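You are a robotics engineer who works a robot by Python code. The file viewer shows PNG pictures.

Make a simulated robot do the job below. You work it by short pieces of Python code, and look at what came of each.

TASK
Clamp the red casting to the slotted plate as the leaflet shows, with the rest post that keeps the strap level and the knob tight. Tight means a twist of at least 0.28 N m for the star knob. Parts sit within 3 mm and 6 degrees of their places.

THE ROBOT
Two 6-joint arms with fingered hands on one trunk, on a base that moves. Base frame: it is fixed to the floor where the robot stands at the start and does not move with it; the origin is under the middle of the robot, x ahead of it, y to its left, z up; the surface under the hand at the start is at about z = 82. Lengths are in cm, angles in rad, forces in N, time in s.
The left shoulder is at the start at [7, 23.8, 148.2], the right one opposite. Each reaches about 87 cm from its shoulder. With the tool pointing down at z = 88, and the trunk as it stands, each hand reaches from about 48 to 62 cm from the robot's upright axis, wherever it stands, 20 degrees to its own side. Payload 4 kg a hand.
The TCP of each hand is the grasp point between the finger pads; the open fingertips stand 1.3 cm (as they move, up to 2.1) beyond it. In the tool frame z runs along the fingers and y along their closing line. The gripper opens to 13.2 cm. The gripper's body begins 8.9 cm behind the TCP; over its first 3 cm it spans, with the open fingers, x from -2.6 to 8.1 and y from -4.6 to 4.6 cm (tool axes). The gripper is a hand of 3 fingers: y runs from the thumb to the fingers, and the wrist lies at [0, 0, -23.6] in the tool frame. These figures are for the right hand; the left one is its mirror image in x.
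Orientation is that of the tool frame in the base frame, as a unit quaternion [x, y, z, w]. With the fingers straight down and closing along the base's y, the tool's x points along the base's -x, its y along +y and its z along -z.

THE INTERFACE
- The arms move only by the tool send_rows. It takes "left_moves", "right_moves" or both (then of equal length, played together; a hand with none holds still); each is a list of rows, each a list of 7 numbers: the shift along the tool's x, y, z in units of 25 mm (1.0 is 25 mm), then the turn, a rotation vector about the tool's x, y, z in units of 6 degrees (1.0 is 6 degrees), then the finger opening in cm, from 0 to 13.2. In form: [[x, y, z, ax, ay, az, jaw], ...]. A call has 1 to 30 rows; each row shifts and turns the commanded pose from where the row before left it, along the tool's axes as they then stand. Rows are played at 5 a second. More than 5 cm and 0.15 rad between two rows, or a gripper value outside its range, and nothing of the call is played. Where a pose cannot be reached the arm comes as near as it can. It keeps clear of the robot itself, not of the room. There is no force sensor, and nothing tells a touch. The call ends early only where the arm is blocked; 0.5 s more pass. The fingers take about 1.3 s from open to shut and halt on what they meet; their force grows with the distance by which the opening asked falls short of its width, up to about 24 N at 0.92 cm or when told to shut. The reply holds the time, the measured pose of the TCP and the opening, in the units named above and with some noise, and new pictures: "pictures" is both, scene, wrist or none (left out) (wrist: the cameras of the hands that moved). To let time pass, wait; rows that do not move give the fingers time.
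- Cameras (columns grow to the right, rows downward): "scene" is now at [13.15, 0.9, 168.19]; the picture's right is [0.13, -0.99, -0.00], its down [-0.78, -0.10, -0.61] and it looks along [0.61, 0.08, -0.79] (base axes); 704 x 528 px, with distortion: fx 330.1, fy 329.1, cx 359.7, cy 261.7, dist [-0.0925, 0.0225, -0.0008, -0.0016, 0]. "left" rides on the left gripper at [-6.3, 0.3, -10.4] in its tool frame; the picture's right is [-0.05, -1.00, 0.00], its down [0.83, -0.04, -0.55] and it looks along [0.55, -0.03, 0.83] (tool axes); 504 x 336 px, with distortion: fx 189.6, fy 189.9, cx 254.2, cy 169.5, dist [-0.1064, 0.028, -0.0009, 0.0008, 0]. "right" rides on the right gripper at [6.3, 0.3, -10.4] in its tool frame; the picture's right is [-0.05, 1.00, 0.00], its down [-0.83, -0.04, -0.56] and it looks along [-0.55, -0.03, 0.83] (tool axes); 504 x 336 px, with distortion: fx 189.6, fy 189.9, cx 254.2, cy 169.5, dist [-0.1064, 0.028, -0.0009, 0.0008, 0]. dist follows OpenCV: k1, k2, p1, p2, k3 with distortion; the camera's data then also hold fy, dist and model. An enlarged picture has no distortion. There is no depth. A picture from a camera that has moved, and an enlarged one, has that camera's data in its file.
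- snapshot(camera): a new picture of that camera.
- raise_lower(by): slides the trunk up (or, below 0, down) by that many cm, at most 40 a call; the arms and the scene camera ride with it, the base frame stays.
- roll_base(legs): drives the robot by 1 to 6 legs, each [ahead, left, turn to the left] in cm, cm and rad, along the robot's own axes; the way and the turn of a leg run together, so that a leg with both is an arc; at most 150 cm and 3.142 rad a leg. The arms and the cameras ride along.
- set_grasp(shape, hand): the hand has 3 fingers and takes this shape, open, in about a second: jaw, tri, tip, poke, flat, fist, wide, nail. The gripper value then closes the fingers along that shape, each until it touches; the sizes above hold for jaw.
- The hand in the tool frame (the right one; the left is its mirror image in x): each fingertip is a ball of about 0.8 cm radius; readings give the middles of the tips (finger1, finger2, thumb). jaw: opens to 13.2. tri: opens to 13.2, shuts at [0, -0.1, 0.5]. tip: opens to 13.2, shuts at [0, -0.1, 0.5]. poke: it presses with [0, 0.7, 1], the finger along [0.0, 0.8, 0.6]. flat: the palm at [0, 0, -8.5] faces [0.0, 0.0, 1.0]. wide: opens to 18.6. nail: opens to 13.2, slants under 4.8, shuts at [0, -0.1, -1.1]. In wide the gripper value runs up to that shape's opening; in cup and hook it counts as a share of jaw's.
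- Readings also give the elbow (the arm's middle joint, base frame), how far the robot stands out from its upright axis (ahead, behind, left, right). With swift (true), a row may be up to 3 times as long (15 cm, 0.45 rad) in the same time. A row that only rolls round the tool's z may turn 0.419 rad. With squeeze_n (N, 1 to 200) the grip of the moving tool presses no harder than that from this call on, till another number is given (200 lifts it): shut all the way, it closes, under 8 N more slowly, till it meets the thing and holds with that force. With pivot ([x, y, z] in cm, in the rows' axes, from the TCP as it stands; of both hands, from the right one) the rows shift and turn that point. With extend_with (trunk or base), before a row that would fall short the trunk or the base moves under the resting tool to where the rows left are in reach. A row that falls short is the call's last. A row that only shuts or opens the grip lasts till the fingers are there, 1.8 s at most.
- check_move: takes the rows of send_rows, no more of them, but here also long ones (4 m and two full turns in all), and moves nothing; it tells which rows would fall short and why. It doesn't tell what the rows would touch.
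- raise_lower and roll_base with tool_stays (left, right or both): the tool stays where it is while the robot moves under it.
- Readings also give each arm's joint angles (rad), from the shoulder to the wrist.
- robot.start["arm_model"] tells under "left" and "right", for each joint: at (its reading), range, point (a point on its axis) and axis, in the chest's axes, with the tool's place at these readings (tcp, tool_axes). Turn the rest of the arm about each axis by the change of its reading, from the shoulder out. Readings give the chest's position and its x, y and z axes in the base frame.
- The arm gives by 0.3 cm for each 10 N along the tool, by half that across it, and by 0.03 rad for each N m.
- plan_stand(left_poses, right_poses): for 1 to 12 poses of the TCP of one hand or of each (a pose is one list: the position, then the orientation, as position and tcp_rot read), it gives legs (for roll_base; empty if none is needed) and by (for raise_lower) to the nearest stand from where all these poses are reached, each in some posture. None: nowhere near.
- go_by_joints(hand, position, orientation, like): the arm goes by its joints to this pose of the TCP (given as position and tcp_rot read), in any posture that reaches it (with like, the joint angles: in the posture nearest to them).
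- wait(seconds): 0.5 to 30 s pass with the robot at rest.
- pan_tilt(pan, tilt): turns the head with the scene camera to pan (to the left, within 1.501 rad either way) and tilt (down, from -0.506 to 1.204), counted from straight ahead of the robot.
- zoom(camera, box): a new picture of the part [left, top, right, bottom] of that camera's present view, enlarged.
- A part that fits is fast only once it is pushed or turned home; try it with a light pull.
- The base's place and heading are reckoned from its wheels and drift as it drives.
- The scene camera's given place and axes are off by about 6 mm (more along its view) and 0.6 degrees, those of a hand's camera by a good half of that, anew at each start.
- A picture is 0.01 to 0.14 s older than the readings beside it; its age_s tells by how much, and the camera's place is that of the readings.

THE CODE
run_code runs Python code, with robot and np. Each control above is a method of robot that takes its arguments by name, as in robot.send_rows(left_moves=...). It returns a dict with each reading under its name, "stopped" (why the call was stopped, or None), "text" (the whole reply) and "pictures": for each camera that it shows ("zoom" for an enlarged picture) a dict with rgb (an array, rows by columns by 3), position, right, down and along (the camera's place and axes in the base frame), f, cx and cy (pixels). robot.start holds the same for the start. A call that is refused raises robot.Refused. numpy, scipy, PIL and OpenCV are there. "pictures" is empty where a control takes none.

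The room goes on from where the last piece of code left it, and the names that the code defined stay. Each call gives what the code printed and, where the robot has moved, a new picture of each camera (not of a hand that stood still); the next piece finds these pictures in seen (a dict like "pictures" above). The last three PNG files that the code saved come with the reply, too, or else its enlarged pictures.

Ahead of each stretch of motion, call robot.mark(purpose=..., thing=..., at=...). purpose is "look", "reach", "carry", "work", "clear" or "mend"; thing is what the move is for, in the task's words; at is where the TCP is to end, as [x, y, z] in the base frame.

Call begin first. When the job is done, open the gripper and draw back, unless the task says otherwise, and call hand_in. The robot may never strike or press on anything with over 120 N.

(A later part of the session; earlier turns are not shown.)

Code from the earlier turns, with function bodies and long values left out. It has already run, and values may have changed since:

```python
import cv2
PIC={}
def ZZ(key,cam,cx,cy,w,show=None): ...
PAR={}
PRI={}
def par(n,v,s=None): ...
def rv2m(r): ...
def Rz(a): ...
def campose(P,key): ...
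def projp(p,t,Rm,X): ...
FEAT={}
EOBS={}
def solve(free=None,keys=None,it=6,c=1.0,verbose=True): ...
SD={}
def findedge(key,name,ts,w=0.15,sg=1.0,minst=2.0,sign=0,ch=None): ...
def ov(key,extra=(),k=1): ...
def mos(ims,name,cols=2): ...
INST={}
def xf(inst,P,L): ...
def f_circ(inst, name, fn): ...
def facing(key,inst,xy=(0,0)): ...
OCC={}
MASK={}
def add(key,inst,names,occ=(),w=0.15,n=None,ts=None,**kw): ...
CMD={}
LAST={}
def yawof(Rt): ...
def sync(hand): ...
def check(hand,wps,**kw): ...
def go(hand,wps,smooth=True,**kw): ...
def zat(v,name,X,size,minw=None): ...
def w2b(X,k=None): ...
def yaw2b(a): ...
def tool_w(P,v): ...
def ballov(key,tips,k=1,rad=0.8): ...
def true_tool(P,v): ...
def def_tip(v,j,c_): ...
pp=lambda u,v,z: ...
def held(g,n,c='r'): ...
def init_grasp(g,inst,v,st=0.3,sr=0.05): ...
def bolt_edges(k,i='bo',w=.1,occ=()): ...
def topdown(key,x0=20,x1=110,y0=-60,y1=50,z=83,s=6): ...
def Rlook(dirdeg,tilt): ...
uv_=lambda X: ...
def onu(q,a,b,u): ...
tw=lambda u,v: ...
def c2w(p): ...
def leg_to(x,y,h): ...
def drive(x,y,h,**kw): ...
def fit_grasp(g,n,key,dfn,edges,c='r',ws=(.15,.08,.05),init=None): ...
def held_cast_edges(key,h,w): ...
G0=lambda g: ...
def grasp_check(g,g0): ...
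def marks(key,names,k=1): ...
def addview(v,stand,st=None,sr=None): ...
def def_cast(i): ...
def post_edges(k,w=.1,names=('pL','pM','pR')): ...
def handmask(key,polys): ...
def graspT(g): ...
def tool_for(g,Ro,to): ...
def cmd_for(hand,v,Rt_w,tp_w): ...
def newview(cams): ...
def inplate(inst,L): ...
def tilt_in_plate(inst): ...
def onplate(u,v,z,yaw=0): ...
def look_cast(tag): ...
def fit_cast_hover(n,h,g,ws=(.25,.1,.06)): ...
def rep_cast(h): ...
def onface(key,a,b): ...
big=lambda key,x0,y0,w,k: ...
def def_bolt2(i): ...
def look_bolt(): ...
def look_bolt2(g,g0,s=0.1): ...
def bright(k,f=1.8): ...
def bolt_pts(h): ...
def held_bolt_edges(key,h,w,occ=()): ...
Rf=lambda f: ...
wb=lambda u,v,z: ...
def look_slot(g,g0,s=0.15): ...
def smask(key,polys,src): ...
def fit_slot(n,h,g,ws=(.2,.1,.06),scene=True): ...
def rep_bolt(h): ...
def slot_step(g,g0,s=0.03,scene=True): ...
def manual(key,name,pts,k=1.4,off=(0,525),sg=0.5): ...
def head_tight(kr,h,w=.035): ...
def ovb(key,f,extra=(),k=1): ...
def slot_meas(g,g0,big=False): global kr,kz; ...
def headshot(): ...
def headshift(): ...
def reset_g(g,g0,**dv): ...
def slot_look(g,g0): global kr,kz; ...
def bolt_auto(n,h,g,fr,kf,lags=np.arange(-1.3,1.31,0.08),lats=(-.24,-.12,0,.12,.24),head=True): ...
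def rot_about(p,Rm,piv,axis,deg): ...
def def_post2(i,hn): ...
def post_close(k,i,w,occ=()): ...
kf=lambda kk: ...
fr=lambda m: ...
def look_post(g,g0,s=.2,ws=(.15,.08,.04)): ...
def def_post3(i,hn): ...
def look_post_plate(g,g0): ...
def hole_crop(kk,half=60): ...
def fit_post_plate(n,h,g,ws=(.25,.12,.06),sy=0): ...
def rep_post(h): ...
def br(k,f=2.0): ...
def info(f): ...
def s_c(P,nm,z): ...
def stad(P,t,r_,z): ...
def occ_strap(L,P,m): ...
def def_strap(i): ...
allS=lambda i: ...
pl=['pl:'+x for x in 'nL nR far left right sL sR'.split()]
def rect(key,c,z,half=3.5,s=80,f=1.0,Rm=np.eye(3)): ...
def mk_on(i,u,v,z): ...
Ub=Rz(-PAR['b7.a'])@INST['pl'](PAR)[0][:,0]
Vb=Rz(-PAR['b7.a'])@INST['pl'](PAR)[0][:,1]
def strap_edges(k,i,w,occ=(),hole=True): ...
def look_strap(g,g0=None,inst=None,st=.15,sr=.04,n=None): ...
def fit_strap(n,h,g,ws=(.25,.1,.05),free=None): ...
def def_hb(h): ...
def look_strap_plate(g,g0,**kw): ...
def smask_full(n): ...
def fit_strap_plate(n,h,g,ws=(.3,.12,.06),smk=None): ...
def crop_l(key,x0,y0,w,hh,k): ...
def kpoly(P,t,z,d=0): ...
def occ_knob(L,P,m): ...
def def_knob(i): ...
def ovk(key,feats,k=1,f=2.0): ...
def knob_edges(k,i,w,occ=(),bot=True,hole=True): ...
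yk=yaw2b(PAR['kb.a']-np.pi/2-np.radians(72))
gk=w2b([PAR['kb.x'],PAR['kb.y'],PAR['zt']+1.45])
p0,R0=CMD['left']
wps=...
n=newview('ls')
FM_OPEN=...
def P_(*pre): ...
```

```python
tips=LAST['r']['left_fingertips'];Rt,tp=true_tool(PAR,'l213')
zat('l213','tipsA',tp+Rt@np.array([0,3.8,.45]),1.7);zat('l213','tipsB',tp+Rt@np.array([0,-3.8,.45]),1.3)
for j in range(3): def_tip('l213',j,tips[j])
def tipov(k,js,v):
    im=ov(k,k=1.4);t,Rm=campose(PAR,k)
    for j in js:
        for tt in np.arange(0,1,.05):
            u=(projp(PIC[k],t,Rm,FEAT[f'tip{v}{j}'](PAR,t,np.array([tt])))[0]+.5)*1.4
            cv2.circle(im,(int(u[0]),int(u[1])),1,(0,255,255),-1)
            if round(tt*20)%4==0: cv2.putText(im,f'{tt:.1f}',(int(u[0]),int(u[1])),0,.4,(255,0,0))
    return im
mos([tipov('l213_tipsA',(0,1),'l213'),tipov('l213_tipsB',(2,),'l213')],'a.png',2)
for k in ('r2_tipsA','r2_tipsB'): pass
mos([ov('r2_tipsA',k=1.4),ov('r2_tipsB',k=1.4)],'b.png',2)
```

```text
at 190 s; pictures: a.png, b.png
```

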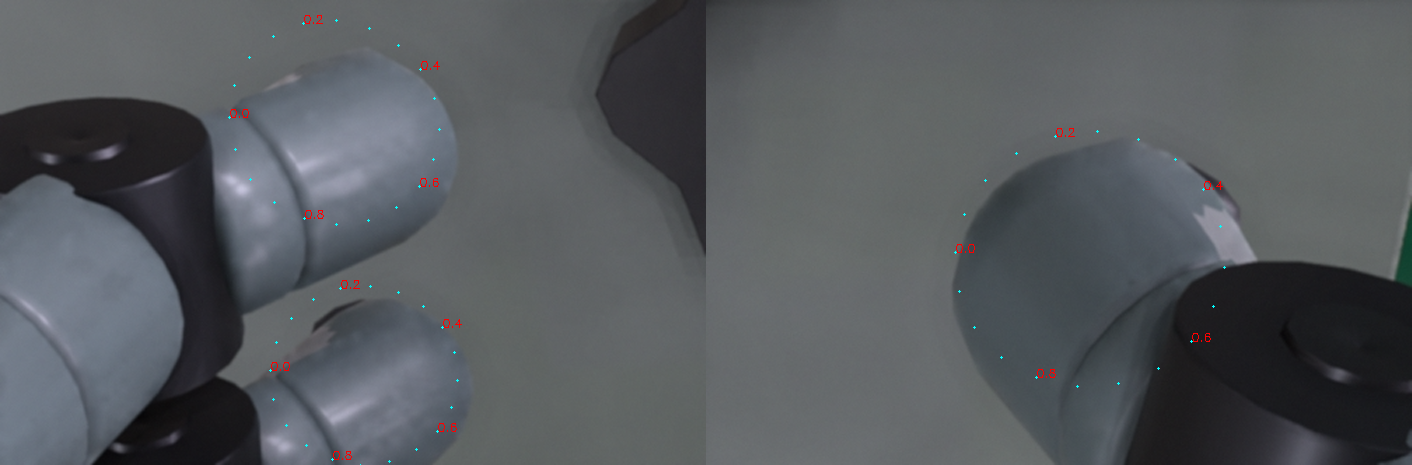

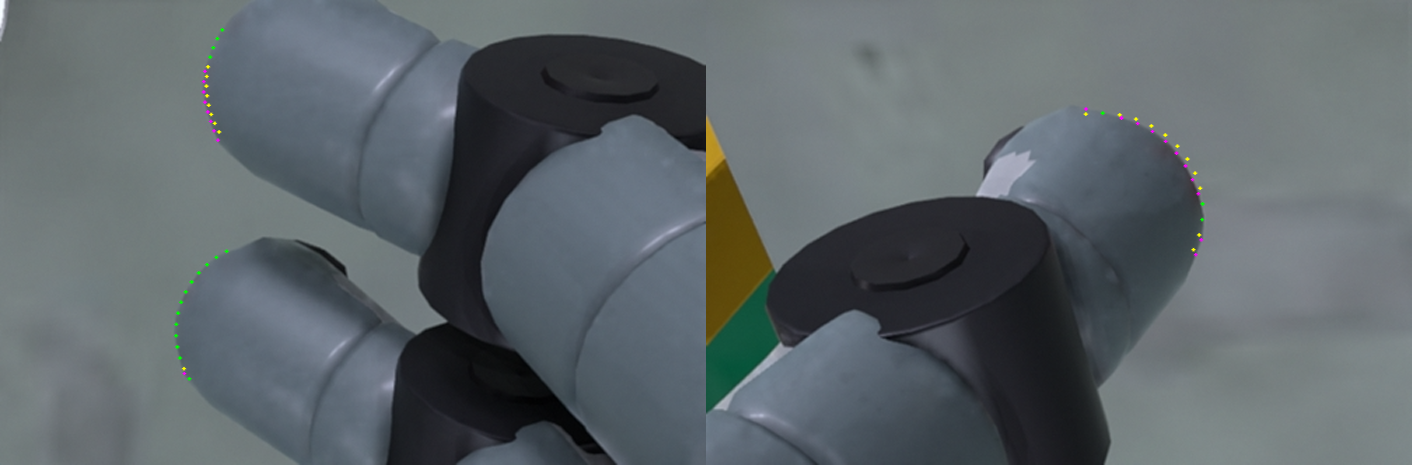

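```python
findedge('l213_tipsA','tipl2130',np.linspace(.40,.60,12),w=.25,sg=5);findedge('l213_tipsA','tipl2131',np.linspace(.33,.60,14),w=.2,sg=5);findedge('l213_tipsB','tipl2132',np.linspace(-.08,.27,14),w=.15,sg=5)
lv=[f'l{m}' for m in range(201,214)]
for v in lv:
    if 'v'+v+'.t0' in PRI:
        for c in range(3): PRI[f'v{v}.t{c}']=(0,.09);PRI[f'v{v}.r{c}']=(0,.003)
def static(k):
    v,nm=k.split('_',1)
    if v in ('l201','l202','l203','l212','l213','l0','l1','s201','s202','s213','s50','s1','r16'): return True
    return v in lv and nm in ('plateA','plateB')
solve(lambda m:m.startswith(('cl.','b7.','vl2','vl0.','vl1.','vs201','vs202','vs213','st.','kb.','K.t','K.z0','tipl213','sp.')),static,c=1.5,it=8)
print(P_('cl.','b7.','kb.','K.','sp.','tipl213'));print({k:round(SD[k],4) for k in SD if k.startswith('cl.')})
for v in lv:
    if 'v'+v+'.t0' in PAR: print(v,[round(PAR[f'v{v}.{c}{i}'],3) for c in 'tr' for i in range(3)])
def tool_in(inst,v):
    Rt,tp=true_tool(PAR,v);Ri,ti=INST[inst](PAR);return Ri.T@(tp-ti),np.degrees(np.arctan2((Ri.T@Rt)[1,1],(Ri.T@Rt)[0,1])),Rt.T@(xf(inst,PAR,[0,0,0.95])-tp)
print(tool_in('kb','l213'))
mos([tipov('l213_tipsA',(0,1),'l213'),tipov('l213_tipsB',(2,),'l213')],'a.png',2)
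```

```text
solve: params 128 cost 583.9 iters 5 step 0.0006
{'cl.t0': -0.2327, 'cl.r0': -0.0085, 'cl.t1': 0.0198, 'cl.r1': 0.002, 'cl.t2': 0.2602, 'cl.r2': -0.0123, 'b7.x': 0.1977, 'b7.y': 2.1608, 'b7.a': 0.0272, 'K.a': 2.0891, 'K.b': 0.3013, 'K.t': 1.4549, 'K.z0': 0.4559, 'K.ro': 0.72, 'K.ri': 0.62, 'K.c': 0.1, 'kb.x': 52.936, 'kb.y': 48.4259, 'kb.a': 0.8374, 'sp.u': 0.0318, 'sp.v': 0.0511, 'sp.z': 4.0636, 'sp.a': -0.0104, 'sp.rx': 0.0022, 'sp.ry': -0.004, 'tipl2130.0': -1.1592, 'tipl2130.1': 3.9261, 'tipl2130.2': 0.4673, 'tipl2131.0': 1.201, 'tipl2131.1': 3.9628, 'tipl2131.2': 0.4376, 'tipl2132.0': 0.0489, 'tipl2132.1': -3.9625, 'tipl2132.2': 0.4343}
{'cl.r0': np.float64(0.0012), 'cl.r1': np.float64(0.001), 'cl.r2': np.float64(0.001), 'cl.t0': np.float64(0.0216), 'cl.t1': np.float64(0.0247), 'cl.t2': np.float64(0.0253)}
l201 [np.float64(0.095), np.float64(0.042), np.float64(-0.112), np.float64(0.001), np.float64(-0.001), np.float64(-0.001)]
l202 [np.float64(0.031), np.float64(0.125), np.float64(-0.061), np.float64(0.001), np.float64(-0.0), np.float64(0.002)]
l203 [np.float64(0.081), np.float64(-0.019), np.float64(-0.035), np.float64(0.001), np.float64(0.001), np.float64(0.0)]
l204 [0.0, 0.0, 0.0, 0.0, 0.0, 0.0]
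l205 [0.0, 0.0, 0.0, 0.0, 0.0, 0.0]
l206 [np.float64(-0.078), np.float64(0.078), np.float64(0.096), np.float64(-0.002), np.float64(-0.0), np.float64(-0.001)]
l207 [np.float64(-0.038), np.float64(0.04), np.float64(0.062), np.float64(-0.003), np.float64(-0.003), np.float64(-0.003)]
l208 [np.float64(-0.037), np.float64(0.04), np.float64(-0.119), np.float64(-0.001), np.float64(-0.0), np.float64(-0.002)]
l209 [np.float64(0.048), np.float64(0.075), np.float64(-0.026), np.float64(-0.003), np.float64(0.001), np.float64(-0.001)]
l210 [np.float64(-0.124), np.float64(0.094), np.float64(0.045), np.float64(-0.002), np.float64(-0.0), np.float64(-0.001)]
l211 [np.float64(-0.026), np.float64(-0.057), np.float64(0.039), np.float64(-0.001), np.float64(0.002), np.float64(-0.001)]
l212 [np.float64(-0.012), np.float64(-0.115), np.float64(0.099), np.float64(0.0), np.float64(0.002), np.float64(-0.001)]
l213 [np.float64(-0.06), np.float64(0.042), np.float64(0.041), np.float64(-0.0), np.float64(-0.0), np.float64(-0.001)]
(array([-0.039,  0.076,  5.97 ]), np.float64(-71.88437249295816), array([-0.02 ,  0.079,  5.02 ]))
at 190 s; pictures: a.png
```

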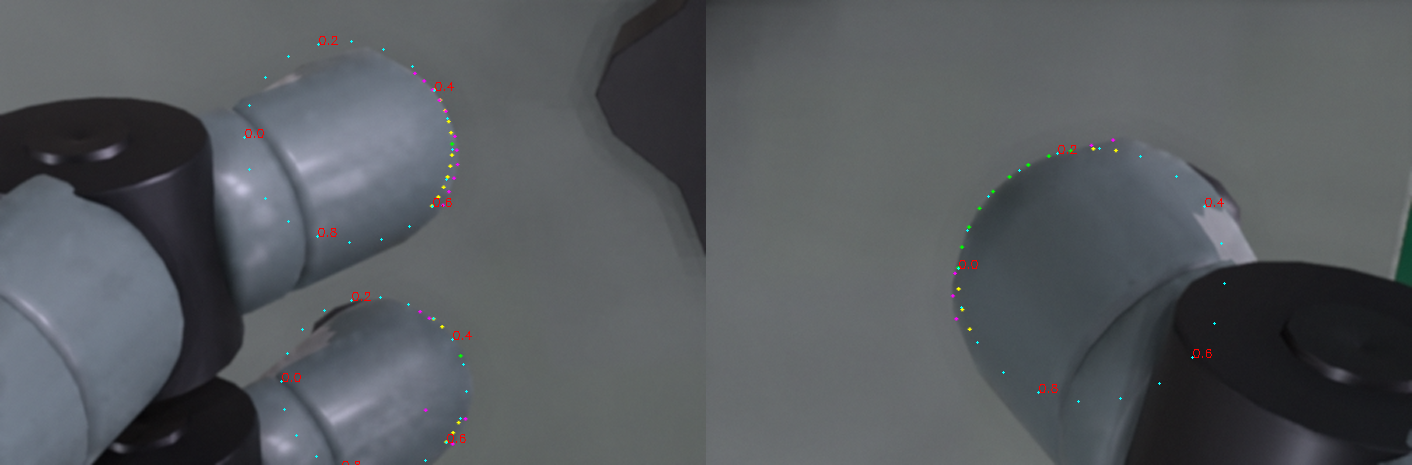

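```python
p0,R0=CMD['left'];p1=p0+[0,0,-4.55]
r=go('left',[(p1+[0,0,1.2],R0,5.4,1.2),(p1,R0,4.8,0.6)],smooth=False)
n=newview('l');zat(f'l{n}','knob',xf('kb',PAR,[0,0,1]),2.4)
handmask(f'l{n}_knob',[[(0,336),(85,170),(160,120),(226,118),(228,190),(185,336)],[(290,140),(330,140),(425,195),(440,336),(335,336),(290,175)]])
for w in (.2,.07):
    knob_edges(f'l{n}_knob','kb',w,hole=False);solve(lambda m:m.startswith(f'vl{n}.'),lambda k:k==f'l{n}_knob',c=1.5,verbose=False)
ti=tool_in('kb',f'l{n}');print(ti)
if np.hypot(*ti[2][:2])<0.3 and 0.35<ti[2][2]<0.68:
    r=go('left',[(p1,R0,2.7,1)],smooth=False)
mos([ovk(f'l{n}_knob',['kb:ho'],1.4)],'a.png',1)
```

```text
t 191.3 stopped None | meas [53.857 46.094 83.783] yaw -115.53 tilt [0.157 0.298] | meas-cmd [-0.104 -0.216 -0.016] [ 0.298 -0.157  0.036] 
   read [53.92, 46.13, 83.73] grip 4.71 tips [[-1.25, 3.2, 0.61], [1.19, 3.26, 0.58], [0.04, -3.29, 0.41]] q [-0.429, 0.489, 0.0, 1.655, 0.466, -1.213, 0.433] chest [7.24, 39.48, 147.93]
(array([-0.226, -0.091,  1.448]), np.float64(-71.990797525699), array([ 0.239, -0.017,  0.501]))
t 192.2 stopped None | meas [53.911 46.116 83.686] yaw -115.43 tilt [0.218 0.269] | meas-cmd [-0.05  -0.194 -0.114] [ 0.268 -0.218  0.136] 
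   read [54.01, 46.2, 83.78] grip 3.69 tips [[-1.18, 2.61, 0.5], [1.18, 2.77, 0.55], [0.0, -2.62, 0.45]] q [-0.429, 0.487, 0.0, 1.651, 0.464, -1.211, 0.431] chest [7.25, 39.48, 147.93]
at 192 s; pictures: scene, left, a.png
```

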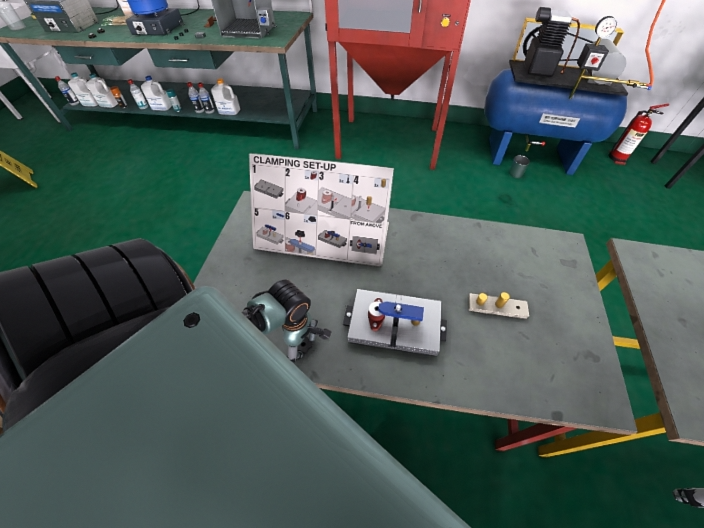

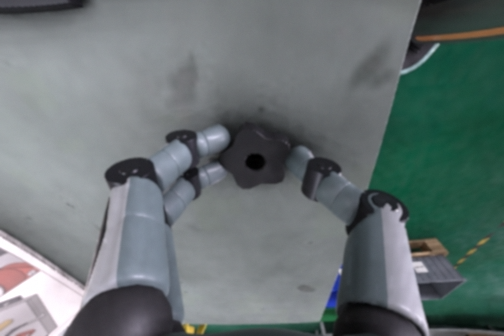

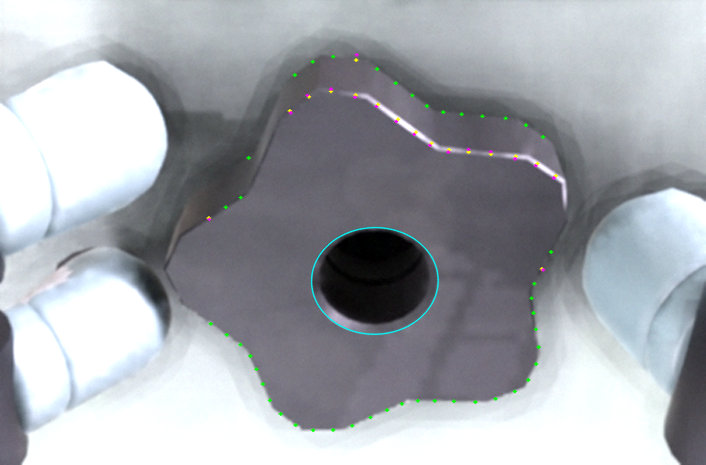

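```python
FM_KNOB=[[(0,336),(95,170),(170,120),(228,120),(232,140),(218,157),(228,170),(226,185),(185,336)],[(285,145),(300,142),(420,190),(440,336),(335,336),(285,178)]]
def look_knob(g,g0=None,inst=None,st=.15,sr=.04,n=None,cams='l'):
    n=n or newview(cams)
    if g0:
        for c_,v_ in G0(g0).items(): par(f'{g}.{c_}',v_,st if c_ in 'xyz' else (sr if c_!='a' else max(sr,.05)))
    else: init_grasp(g,inst,f'l{n}',st,sr)
    h=held(g,n,'l');def_knob(h);ZZ(f'l{n}_knob','left',256,156,120);handmask(f'l{n}_knob',FM_KNOB);return n,h
def fit_knob(n,h,g,ws=(.25,.1,.05),bot=True):
    for w in ws:
        knob_edges(f'l{n}_knob',h,w,hole=False,bot=bot)
        solve(lambda m:m.startswith(g+'.'),lambda k:k==f'l{n}_knob',c=1.5,verbose=False)
    Rg,tg=graspT(g);print(g,{k:round(float(v),4) for k,v in G0(g).items()},'star mid in tool',Rg@[0,0,.95]+tg)
n,h=look_knob('Ka',inst='kb',st=.25);fit_knob(n,h,'Ka');im1=ovk(f'l{n}_knob',[h+':ho'],1.4)
p0,R0=CMD['left']
robot.mark(purpose='carry',thing='star knob',at=[float(x) for x in w2b(xf('pl',PAR,[0,0,8.4]))])
r=go('left',[(p0+[0,0,1.0],R0,2.7,0.5),(p0+[0,0,4],R0,2.7,1.0)],smooth=False)
n,h=look_knob('Kb','Ka');fit_knob(n,h,'Kb')
mos([im1,ovk(f'l{n}_knob',[h+':ho',h+':hb'],1.4)],'a.png',2)
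```

```text
Ka {'x': 0.0944, 'y': 0.1378, 'z': 1.2741, 'a': 2.8311, 'rx': 0.0204, 'ry': -0.0488} star mid in tool [0.141 0.157 0.325]
t 194.2 stopped None | meas [53.996 46.143 87.84 ] yaw -115.50 tilt [0.216 0.331] | meas-cmd [ 0.035 -0.167  0.04 ] [ 0.33  -0.217  0.069] 
   read [53.95, 46.39, 87.78] grip 3.65 tips [[-1.18, 2.61, 0.5], [1.23, 2.71, 0.47], [0.0, -2.62, 0.45]] q [-0.489, 0.585, 0.0, 1.803, 0.527, -1.279, 0.524] chest [7.25, 39.5, 147.93]
Kb {'x': 0.1254, 'y': 0.1823, 'z': 1.279, 'a': 2.8312, 'rx': 0.0253, 'ry': -0.0398} star mid in tool [0.163 0.206 0.33 ]
at 194 s; pictures: scene, left, a.png
```

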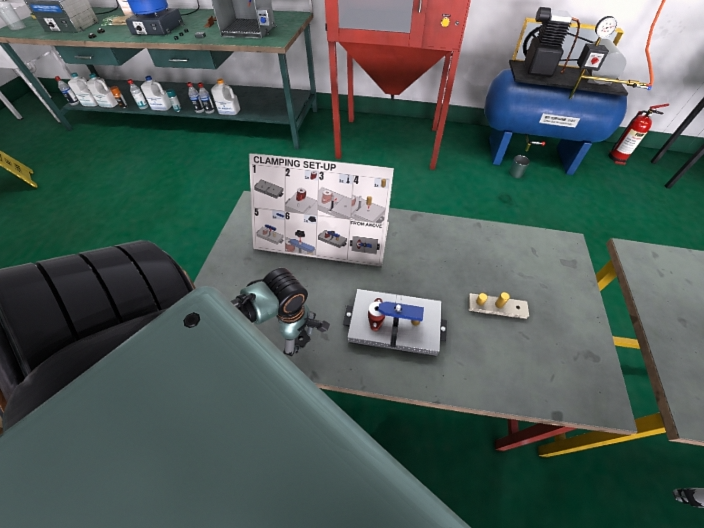

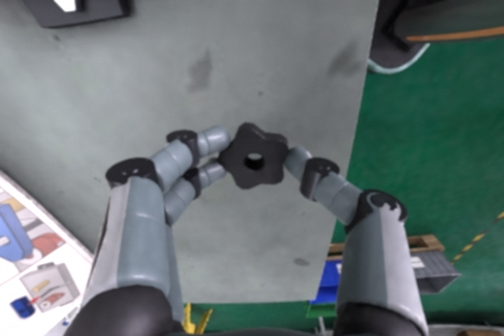

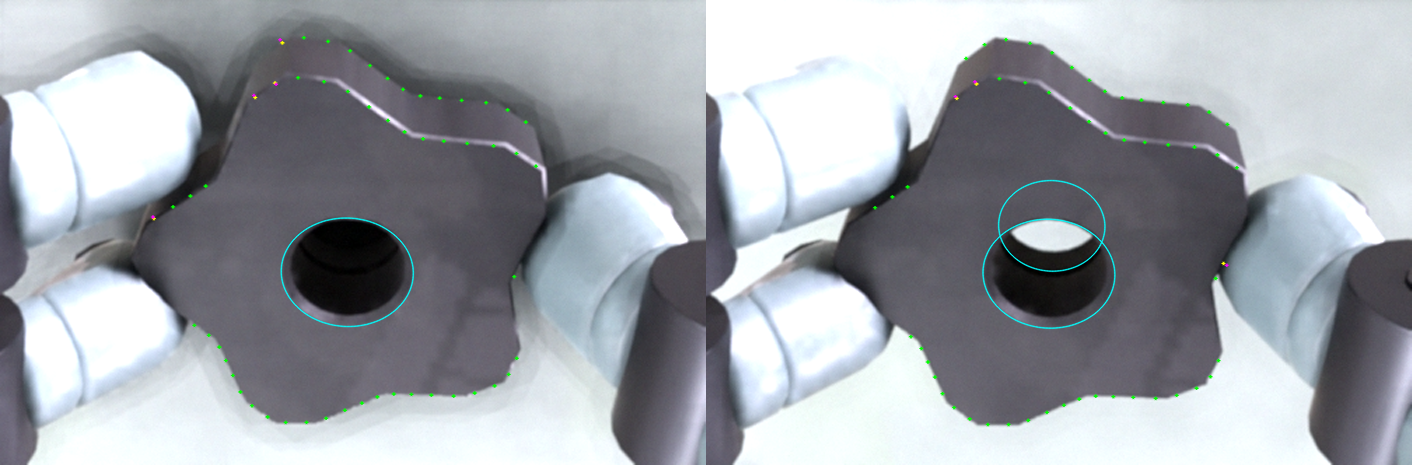

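```python
print(n);nb=n
init_grasp('Kt','kb','l214',.25,.04);ht=held('Kt',214,'l');def_knob(ht);PIC['l214_knob2']=dict(PIC['l214_knob']);MASK['l214_knob2']=MASK['l214_knob']
print({k:round(float(v),4) for k,v in G0('Kt').items()})
for w in (.1,.05):
    knob_edges('l214_knob2',ht,w,hole=False);solve(lambda m:m.startswith('Kt.'),lambda k:k=='l214_knob2',c=1.5,verbose=False)
print({k:round(float(v),4) for k,v in G0('Kt').items()})
ZZ(f'l{n}_kA','left',255,156,84)
im=ovk(f'l{n}_kA',[],2.4,2.6);mos([im],'a.png',1)
```

```text
216
{'x': 0.2159, 'y': -0.0144, 'z': 1.4521, 'a': 2.8275, 'rx': 0.0, 'ry': 0.0}
{'x': 0.218, 'y': -0.004, 'z': 1.4552, 'a': 2.8214, 'rx': -0.0157, 'ry': -0.0033}
at 194 s; pictures: a.png
```

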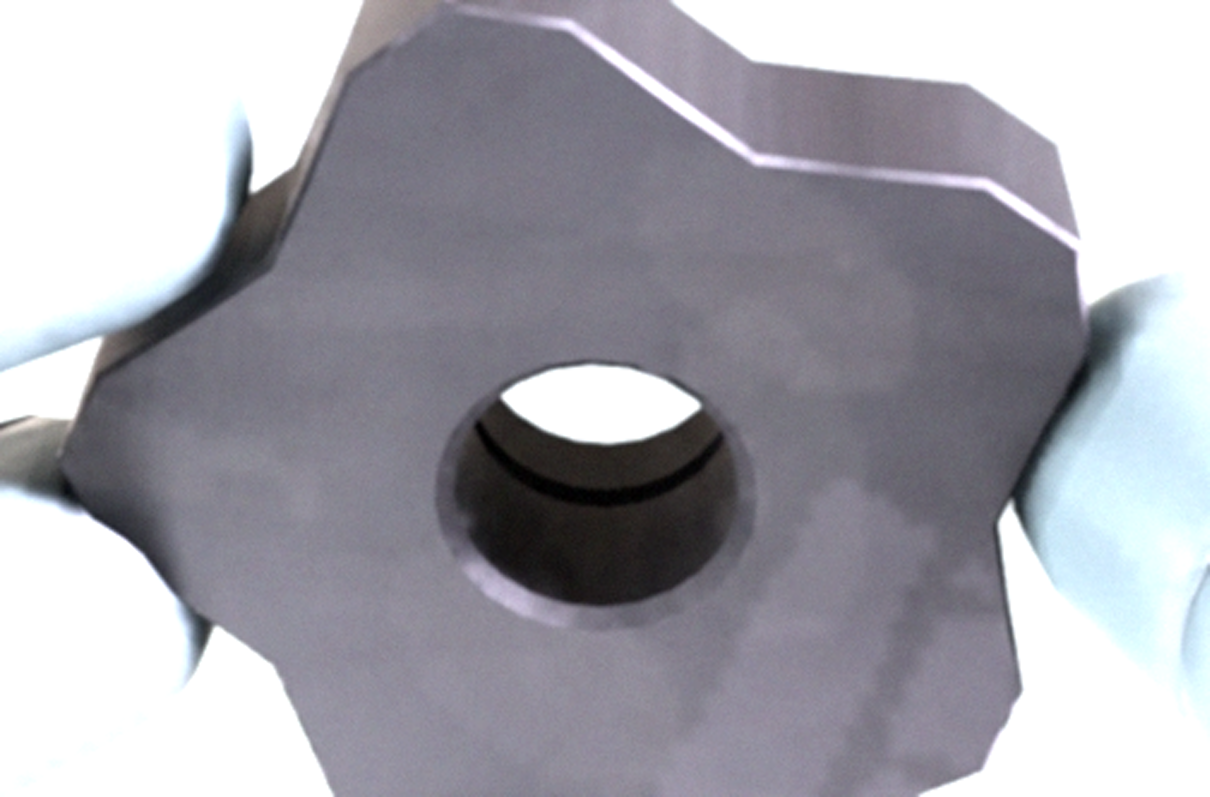

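```python
par('K.zh',0.0,.15);par('K.r0',0.62,.03)
def def_knob(i):
    FEAT[i+':top']=lambda P,cam,t:xf(i,P,kpoly(P,t,P['K.t']-0.015));FEAT[i+':bot']=lambda P,cam,t:xf(i,P,kpoly(P,t,P['K.z0']+0.015))
    f_circ(i,'ho',lambda P:(0,0,P['K.t'],P['K.ro']));f_circ(i,'hi',lambda P:(0,0,P['K.t']-P['K.c'],P['K.ri']));f_circ(i,'hb',lambda P:(0,0,P['K.zh'],P['K.r0']));OCC[i]=occ_knob
def_knob(h);def_knob('kb');def_knob(ht)
def hole_edges(k,i,w=.06,bottom=True,near=False):
    f0=facing(k,i)
    findedge(k,i+':hi',f0+np.linspace(.27,.73,14),w=w,minst=.6)
    if bottom: findedge(k,i+':hb',f0+np.linspace(.41,.59,8),w=w+.05,minst=1)
PRI['K.ri']=(0.62,.05);PRI['K.c']=(0.08,.03)
hole_edges('l213_knob','kb',bottom=False);hole_edges('l214_knob','kb',bottom=False)
for w in (.1,.05):
    hole_edges(f'l{n}_kA',h,w);knob_edges(f'l{n}_knob',h,w,hole=False)
    solve(lambda m:m.startswith(('Kb.','K.ri','K.c','K.zh','K.r0','vl213','vl214')),lambda k:k in (f'l{n}_kA',f'l{n}_knob','l213_knob','l214_knob'),c=1.5)
print(P_('Kb.','K.'));im1=ovk(f'l{n}_kA',[h+':ho'],1.4,2.6)
Rg,tg=graspT('Kb')
def knob_target(g,v,yaw_b,u=0.02,vv=0.015,z=8.0):
    Rg,tg=graspT(g);best_=None
    for a in np.arange(0,360,.25):
        Ro,to=onplate(u,vv,z,a);Rt=Ro@Rg.T;e=abs((yaw2b(np.radians(yawof(Rt)))-yaw_b+180)%360-180)
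        if best_ is None or e<best_[0]: best_=(e,Ro,to)
    Rt,tp=tool_for(g,*best_[1:]);return cmd_for('left',v,Rt,tp)
pc,Rc=knob_target('Kb',f'l{n}',25.0,z=8.1);print(pc,yawof(Rc),Rc[:,2])
p0,R0=CMD['left']
wps=[(p0+[0.8,-5,6.0],-82,2.7,2.0,0.14),(pc+[-0.6,5,1.6],0,2.7,1.8,0.14),(pc,Rc,2.7,1.2,0.11)]
check('left',wps);mos([im1],'a.png',1)
```

```text
solve: params 22 cost 75.9 iters 3 step 0.0003
solve: params 22 cost 76.7 iters 2 step 0.0004
{'K.a': 2.0891, 'K.b': 0.3013, 'K.t': 1.4549, 'K.z0': 0.4559, 'K.ro': 0.72, 'K.ri': 0.6264, 'K.c': 0.0785, 'Kb.x': 0.1249, 'Kb.y': 0.1815, 'Kb.z': 1.2785, 'Kb.a': 2.8304, 'Kb.rx': 0.0231, 'Kb.ry': -0.0404, 'K.zh': 0.023, 'K.r0': 0.6212}
[58.228 20.974 94.782] 25.024359680224364 [-0.04   0.006 -0.999]
21 rows: every row is in reach
at 194 s; pictures: scene, a.png
```

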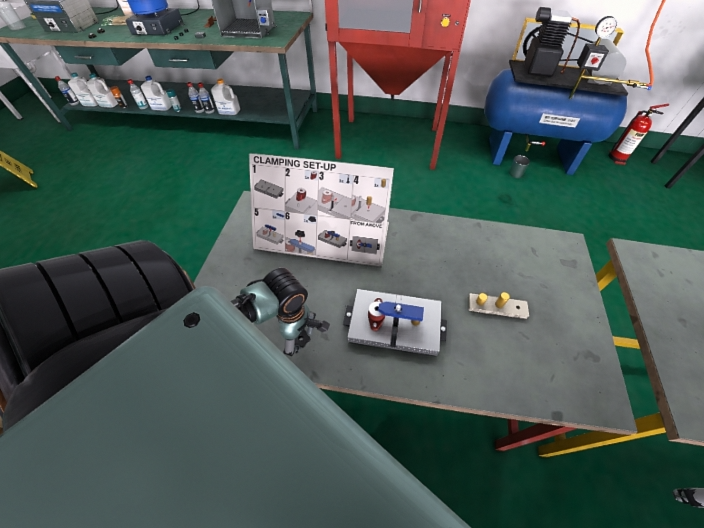

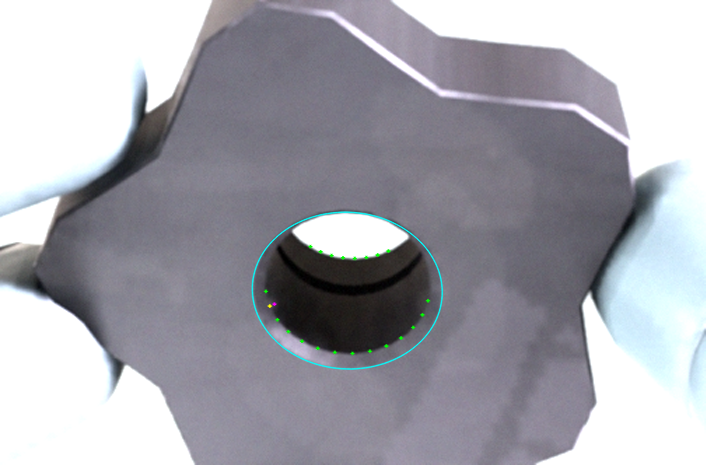

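```python
r=go('left',wps)
def look_knob_plate(g,g0,**kw):
    n,h=look_knob(g,g0,cams='ls',**kw);ZZ(f'l{n}_kA','left',255,156,84)
    ZZ(f'l{n}_plateA','left',150,90,250);ZZ(f'l{n}_plateB','left',360,90,250);ZZ(f'l{n}_plateC','left',256,220,250)
    zat(f's{n}','plate',xf('pl',PAR,[0,0,1]),11.5);zat(f's{n}','held',xf('pl',PAR,[0,0,6.5]),2.6,minw=40);return n,h
n,h=look_knob_plate('Kc','Kb',st=.05,sr=.02)
mos([ov(f'l{n}_full',pl+allS('sp')+['bp:top','ct:top',h+':top'],1.4),ovk(f'l{n}_kA',['bp:top',h+':hb'],1.4,1.5),PIC[f's{n}_plate']['rgb'],ovk(f's{n}_held',[h+':top',h+':bot','bp:top'],1,1.5)],'a.png',2)
```

```text
t 199.0 stopped None | meas [58.106 20.97  94.647] yaw 24.65 tilt [-1.762  0.535] | meas-cmd [-0.122 -0.004 -0.135] [ 0.184 -0.516 -0.374] 
   read [58.23, 20.95, 94.65] grip 3.66 tips [[-1.14, 2.57, 0.48], [1.23, 2.71, 0.47], [0.0, -2.62, 0.45]] q [0.222, 0.052, 0.0, 1.475, 0.07, -1.724, 2.834] chest [7.16, 39.44, 147.86]
at 199 s; pictures: scene, left, a.png
```

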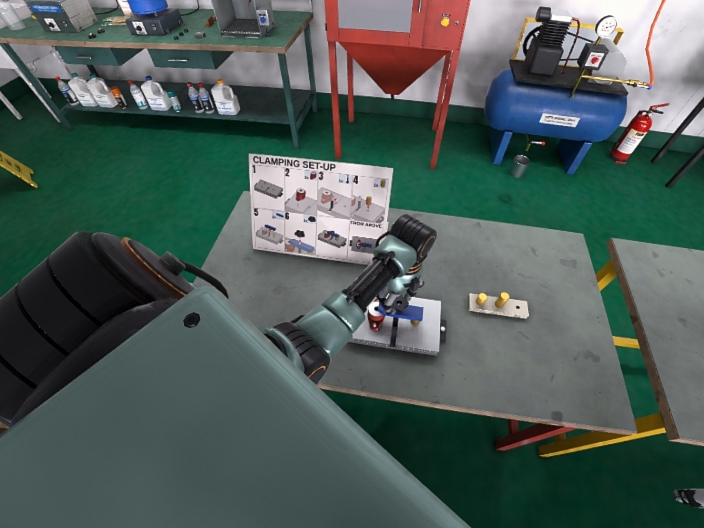

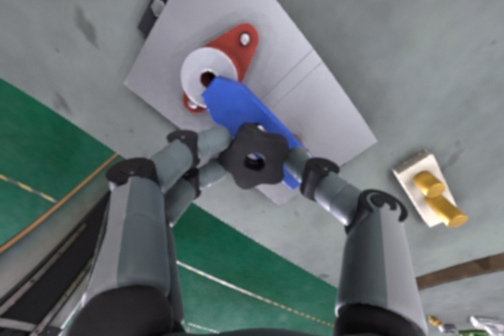

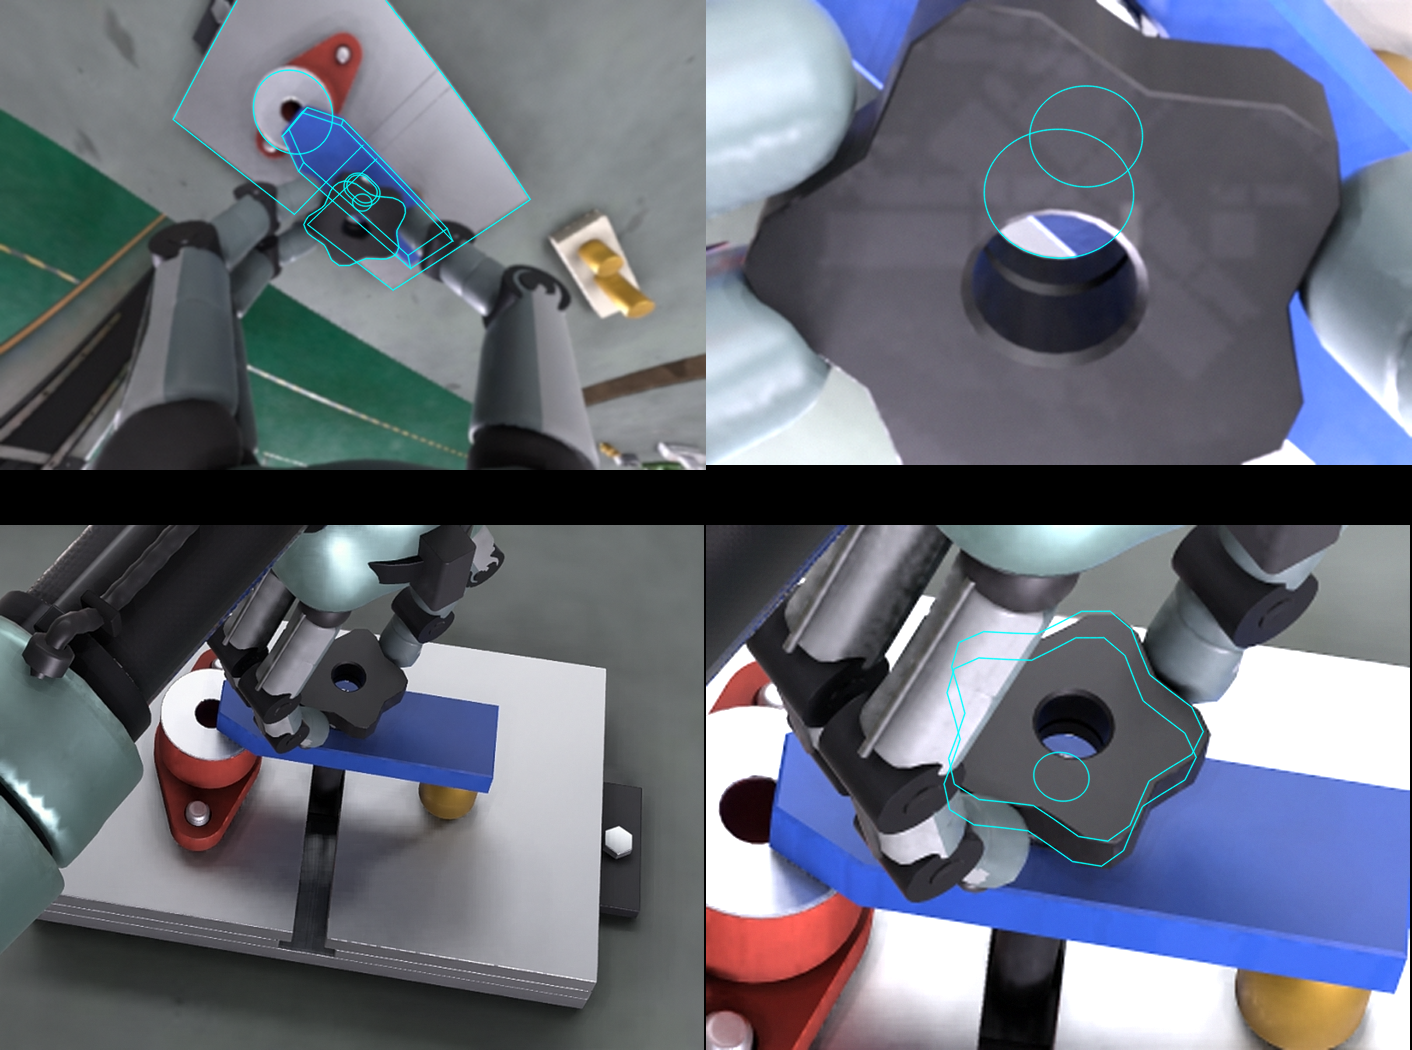

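```python
def fit_knob_plate(n,h,g,ws=(.25,.1,.05),smk=None,scene=True):
    for kk in ('knob','kA','plateA','plateB','plateC'): handmask(f'l{n}_{kk}',FM_KNOB)
    if smk is not None:
        for kk in ('plate','held'): handmask(f's{n}_{kk}',smk)
    kf=lambda k:k.split('_')[0] in (f'l{n}',f's{n}');fr=lambda m:m.startswith((g+'.',f'vl{n}.',f'vs{n}.'))
    for c in range(3): PRI[f'vl{n}.t{c}']=(0,.12);PRI[f'vl{n}.r{c}']=(0,.004)
    for w in ws:
        knob_edges(f'l{n}_knob',h,min(w,.1),hole=False);hole_edges(f'l{n}_kA',h,.06,bottom=HB[0])
        for kk in ('plateA','plateB'):
            add(f'l{n}_{kk}','pl','nL nR far left right',(h,'ct','sp'),w=w,n=30);add(f'l{n}_{kk}','ct','top',(h,'sp'),w=w,n=40)
        if scene:
            add(f's{n}_plate','pl','nL nR far right sL sR',('bp',h,'po','ct','sp'),w=min(w,.1),n=24)
            knob_edges(f's{n}_held',h,w,hole=False,bot=False);hole_edges(f's{n}_held',h,w,bottom=False)
        solve(fr,kf,c=2 if w>.1 else 1,verbose=False)
    print(g,{k:round(float(v),4) for k,v in G0(g).items()},[round(float(PAR[f'vl{n}.{c}{i}']),4) for c in 'tr' for i in range(3)])
    print('hub bottom in plate',inplate(h,[0,0,0]),'top',inplate(h,[0,0,1.45]),'tilt/yaw',tilt_in_plate(h),'bolt top',inplate('bp',[0,0,8.95]))
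HB=[True]
smk=[[(330,240),(400,225),(445,230),(425,290),(414,301),(405,299),(402,293),(396,294),(392,302),(396,310),(388,313),(378,305),(370,308),(363,330),(340,362),(300,390),(270,340)]]
fit_knob_plate(n,h,'Kc',smk=smk)
mos([ov(f'l{n}_plateA',k=1.4),ov(f'l{n}_plateB',k=1.4),ovk(f'l{n}_knob',['bp:top',h+':hb'],1.4,1.5),ovk(f's{n}_held',['bp:top',h+':ho',h+':hb'],1,1.5)],'a.png',2)
```

```text
Kc {'x': 0.1508, 'y': 0.1774, 'z': 1.3124, 'a': 2.8297, 'rx': 0.0144, 'ry': -0.026} [0.0345, 0.1626, -0.0313, 0.0006, 0.0006, -0.0017]
hub bottom in plate [-0.225  0.014  8.002] top [-0.221  0.004  9.452] tilt/yaw (array([ 0.168, -0.417]), np.float64(-156.88139183977097)) bolt top [0.018 0.013 6.99 ]
at 199 s; pictures: a.png
```

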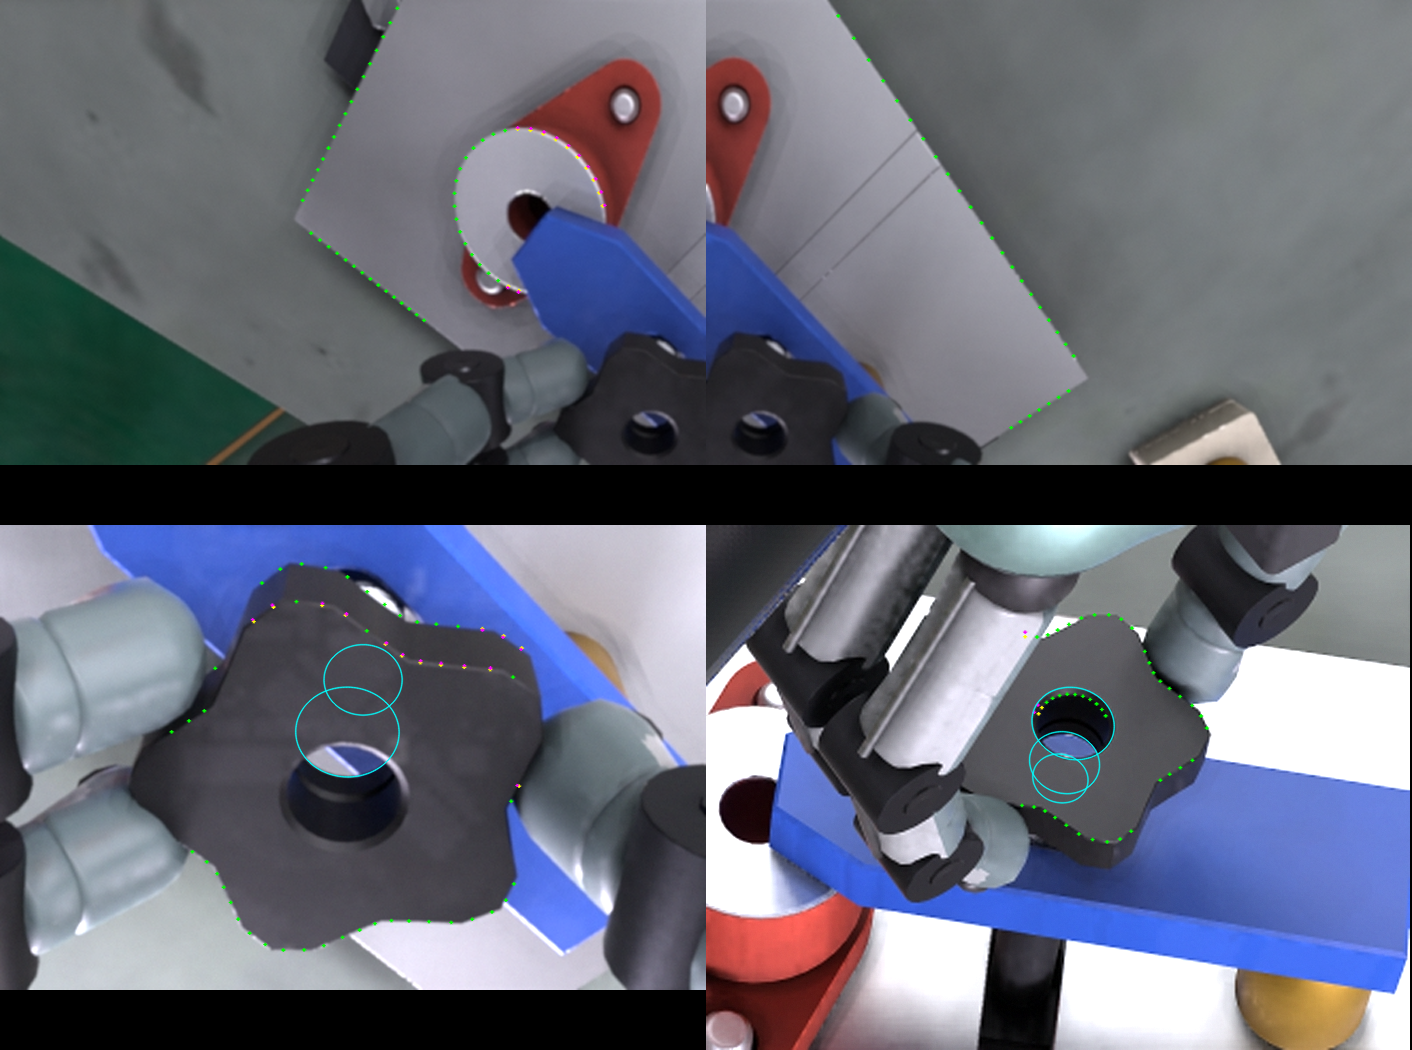

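```python
p0,R0=CMD['left']
r=go('left',[(p0+0.21*Ub+[0,0,-0.76],R0,2.7,0.25)],smooth=False)
n,h=look_knob_plate('Kd','Kc',st=.04,sr=.01)
smk=[[(330,240),(400,225),(445,230),(425,291),(414,302),(405,300),(402,294),(396,295),(392,303),(396,311),(388,314),(378,306),(370,309),(363,330),(340,362),(300,390),(270,340)]]
fit_knob_plate(n,h,'Kd',smk=smk)
mos([ovk(f'l{n}_kA',['bp:top',h+':hb'],1.4,1.5),ovk(f's{n}_held',['bp:top',h+':hb'],1,1.5)],'a.png',2)
```

```text
t 200.2 stopped None | meas [58.66  20.868 93.92 ] yaw 24.73 tilt [-1.921  0.535] | meas-cmd [ 0.23  -0.048 -0.102] [ 0.187 -0.358 -0.292] 
   read [58.59, 21.03, 93.85] grip 3.66 tips [[-1.14, 2.57, 0.48], [1.23, 2.71, 0.47], [0.0, -2.62, 0.45]] q [0.232, 0.058, 0.0, 1.436, 0.075, -1.696, 2.829] chest [7.18, 39.42, 147.86]
Kd {'x': 0.1571, 'y': 0.1687, 'z': 1.321, 'a': 2.8294, 'rx': 0.0138, 'ry': -0.0251} [-0.1322, 0.2188, 0.0851, 0.0014, -0.0006, 0.0016]
hub bottom in plate [0.132 0.117 7.204] top [0.141 0.108 8.654] tilt/yaw (array([ 0.32 , -0.361]), np.float64(-157.0117136228128)) bolt top [0.018 0.013 6.99 ]
at 200 s; pictures: scene, left, a.png
```

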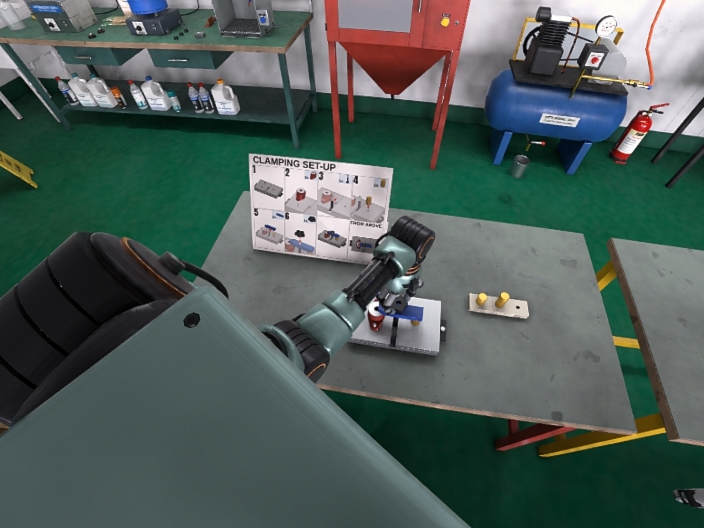

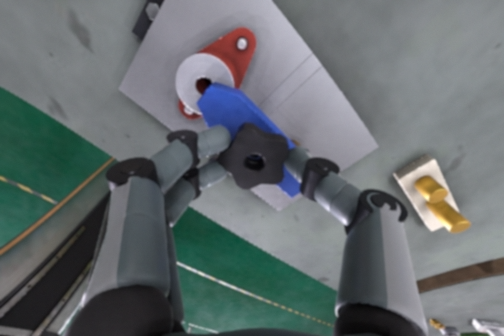

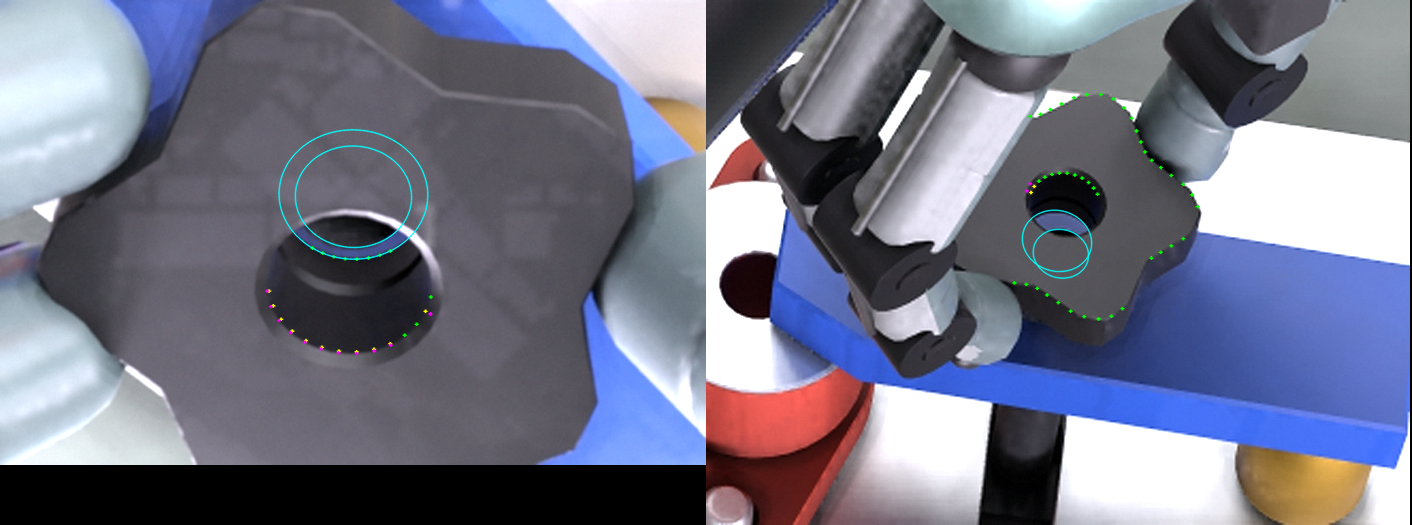

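```python
p0,R0=CMD['left']
r=go('left',[(p0-0.08*Ub-0.08*Vb+[0,0,-0.08],R0,2.7,0.25)],smooth=False)
n,h=look_knob_plate('Ke','Kd',st=.04,sr=.01)
fit_knob_plate(n,h,'Ke',smk=smk)
mos([ovk(f'l{n}_kA',['bp:top',h+':hb'],1.4,1.5),ovk(f's{n}_held',['bp:top',h+':hb'],1,1.5)],'a.png',2)
```

```text
t 200.7 stopped None | meas [58.309 20.735 93.863] yaw 24.68 tilt [-1.878  0.62 ] | meas-cmd [-0.021 -0.126 -0.079] [ 0.27  -0.4   -0.347] 
   read [58.46, 20.93, 93.89] grip 3.66 tips [[-1.14, 2.57, 0.48], [1.23, 2.71, 0.47], [0.0, -2.62, 0.45]] q [0.23, 0.054, 0.0, 1.436, 0.07, -1.693, 2.831] chest [7.18, 39.43, 147.86]
Ke {'x': 0.1634, 'y': 0.166, 'z': 1.3188, 'a': 2.8277, 'rx': 0.0123, 'ry': -0.0252} [-0.1062, -0.0431, -0.0494, 0.0027, 0.0013, 0.0016]
hub bottom in plate [0.087 0.064 7.099] top [0.092 0.052 8.549] tilt/yaw (array([ 0.232, -0.503]), np.float64(-157.11130493632183)) bolt top [0.018 0.013 6.99 ]
at 201 s; pictures: scene, a.png
```

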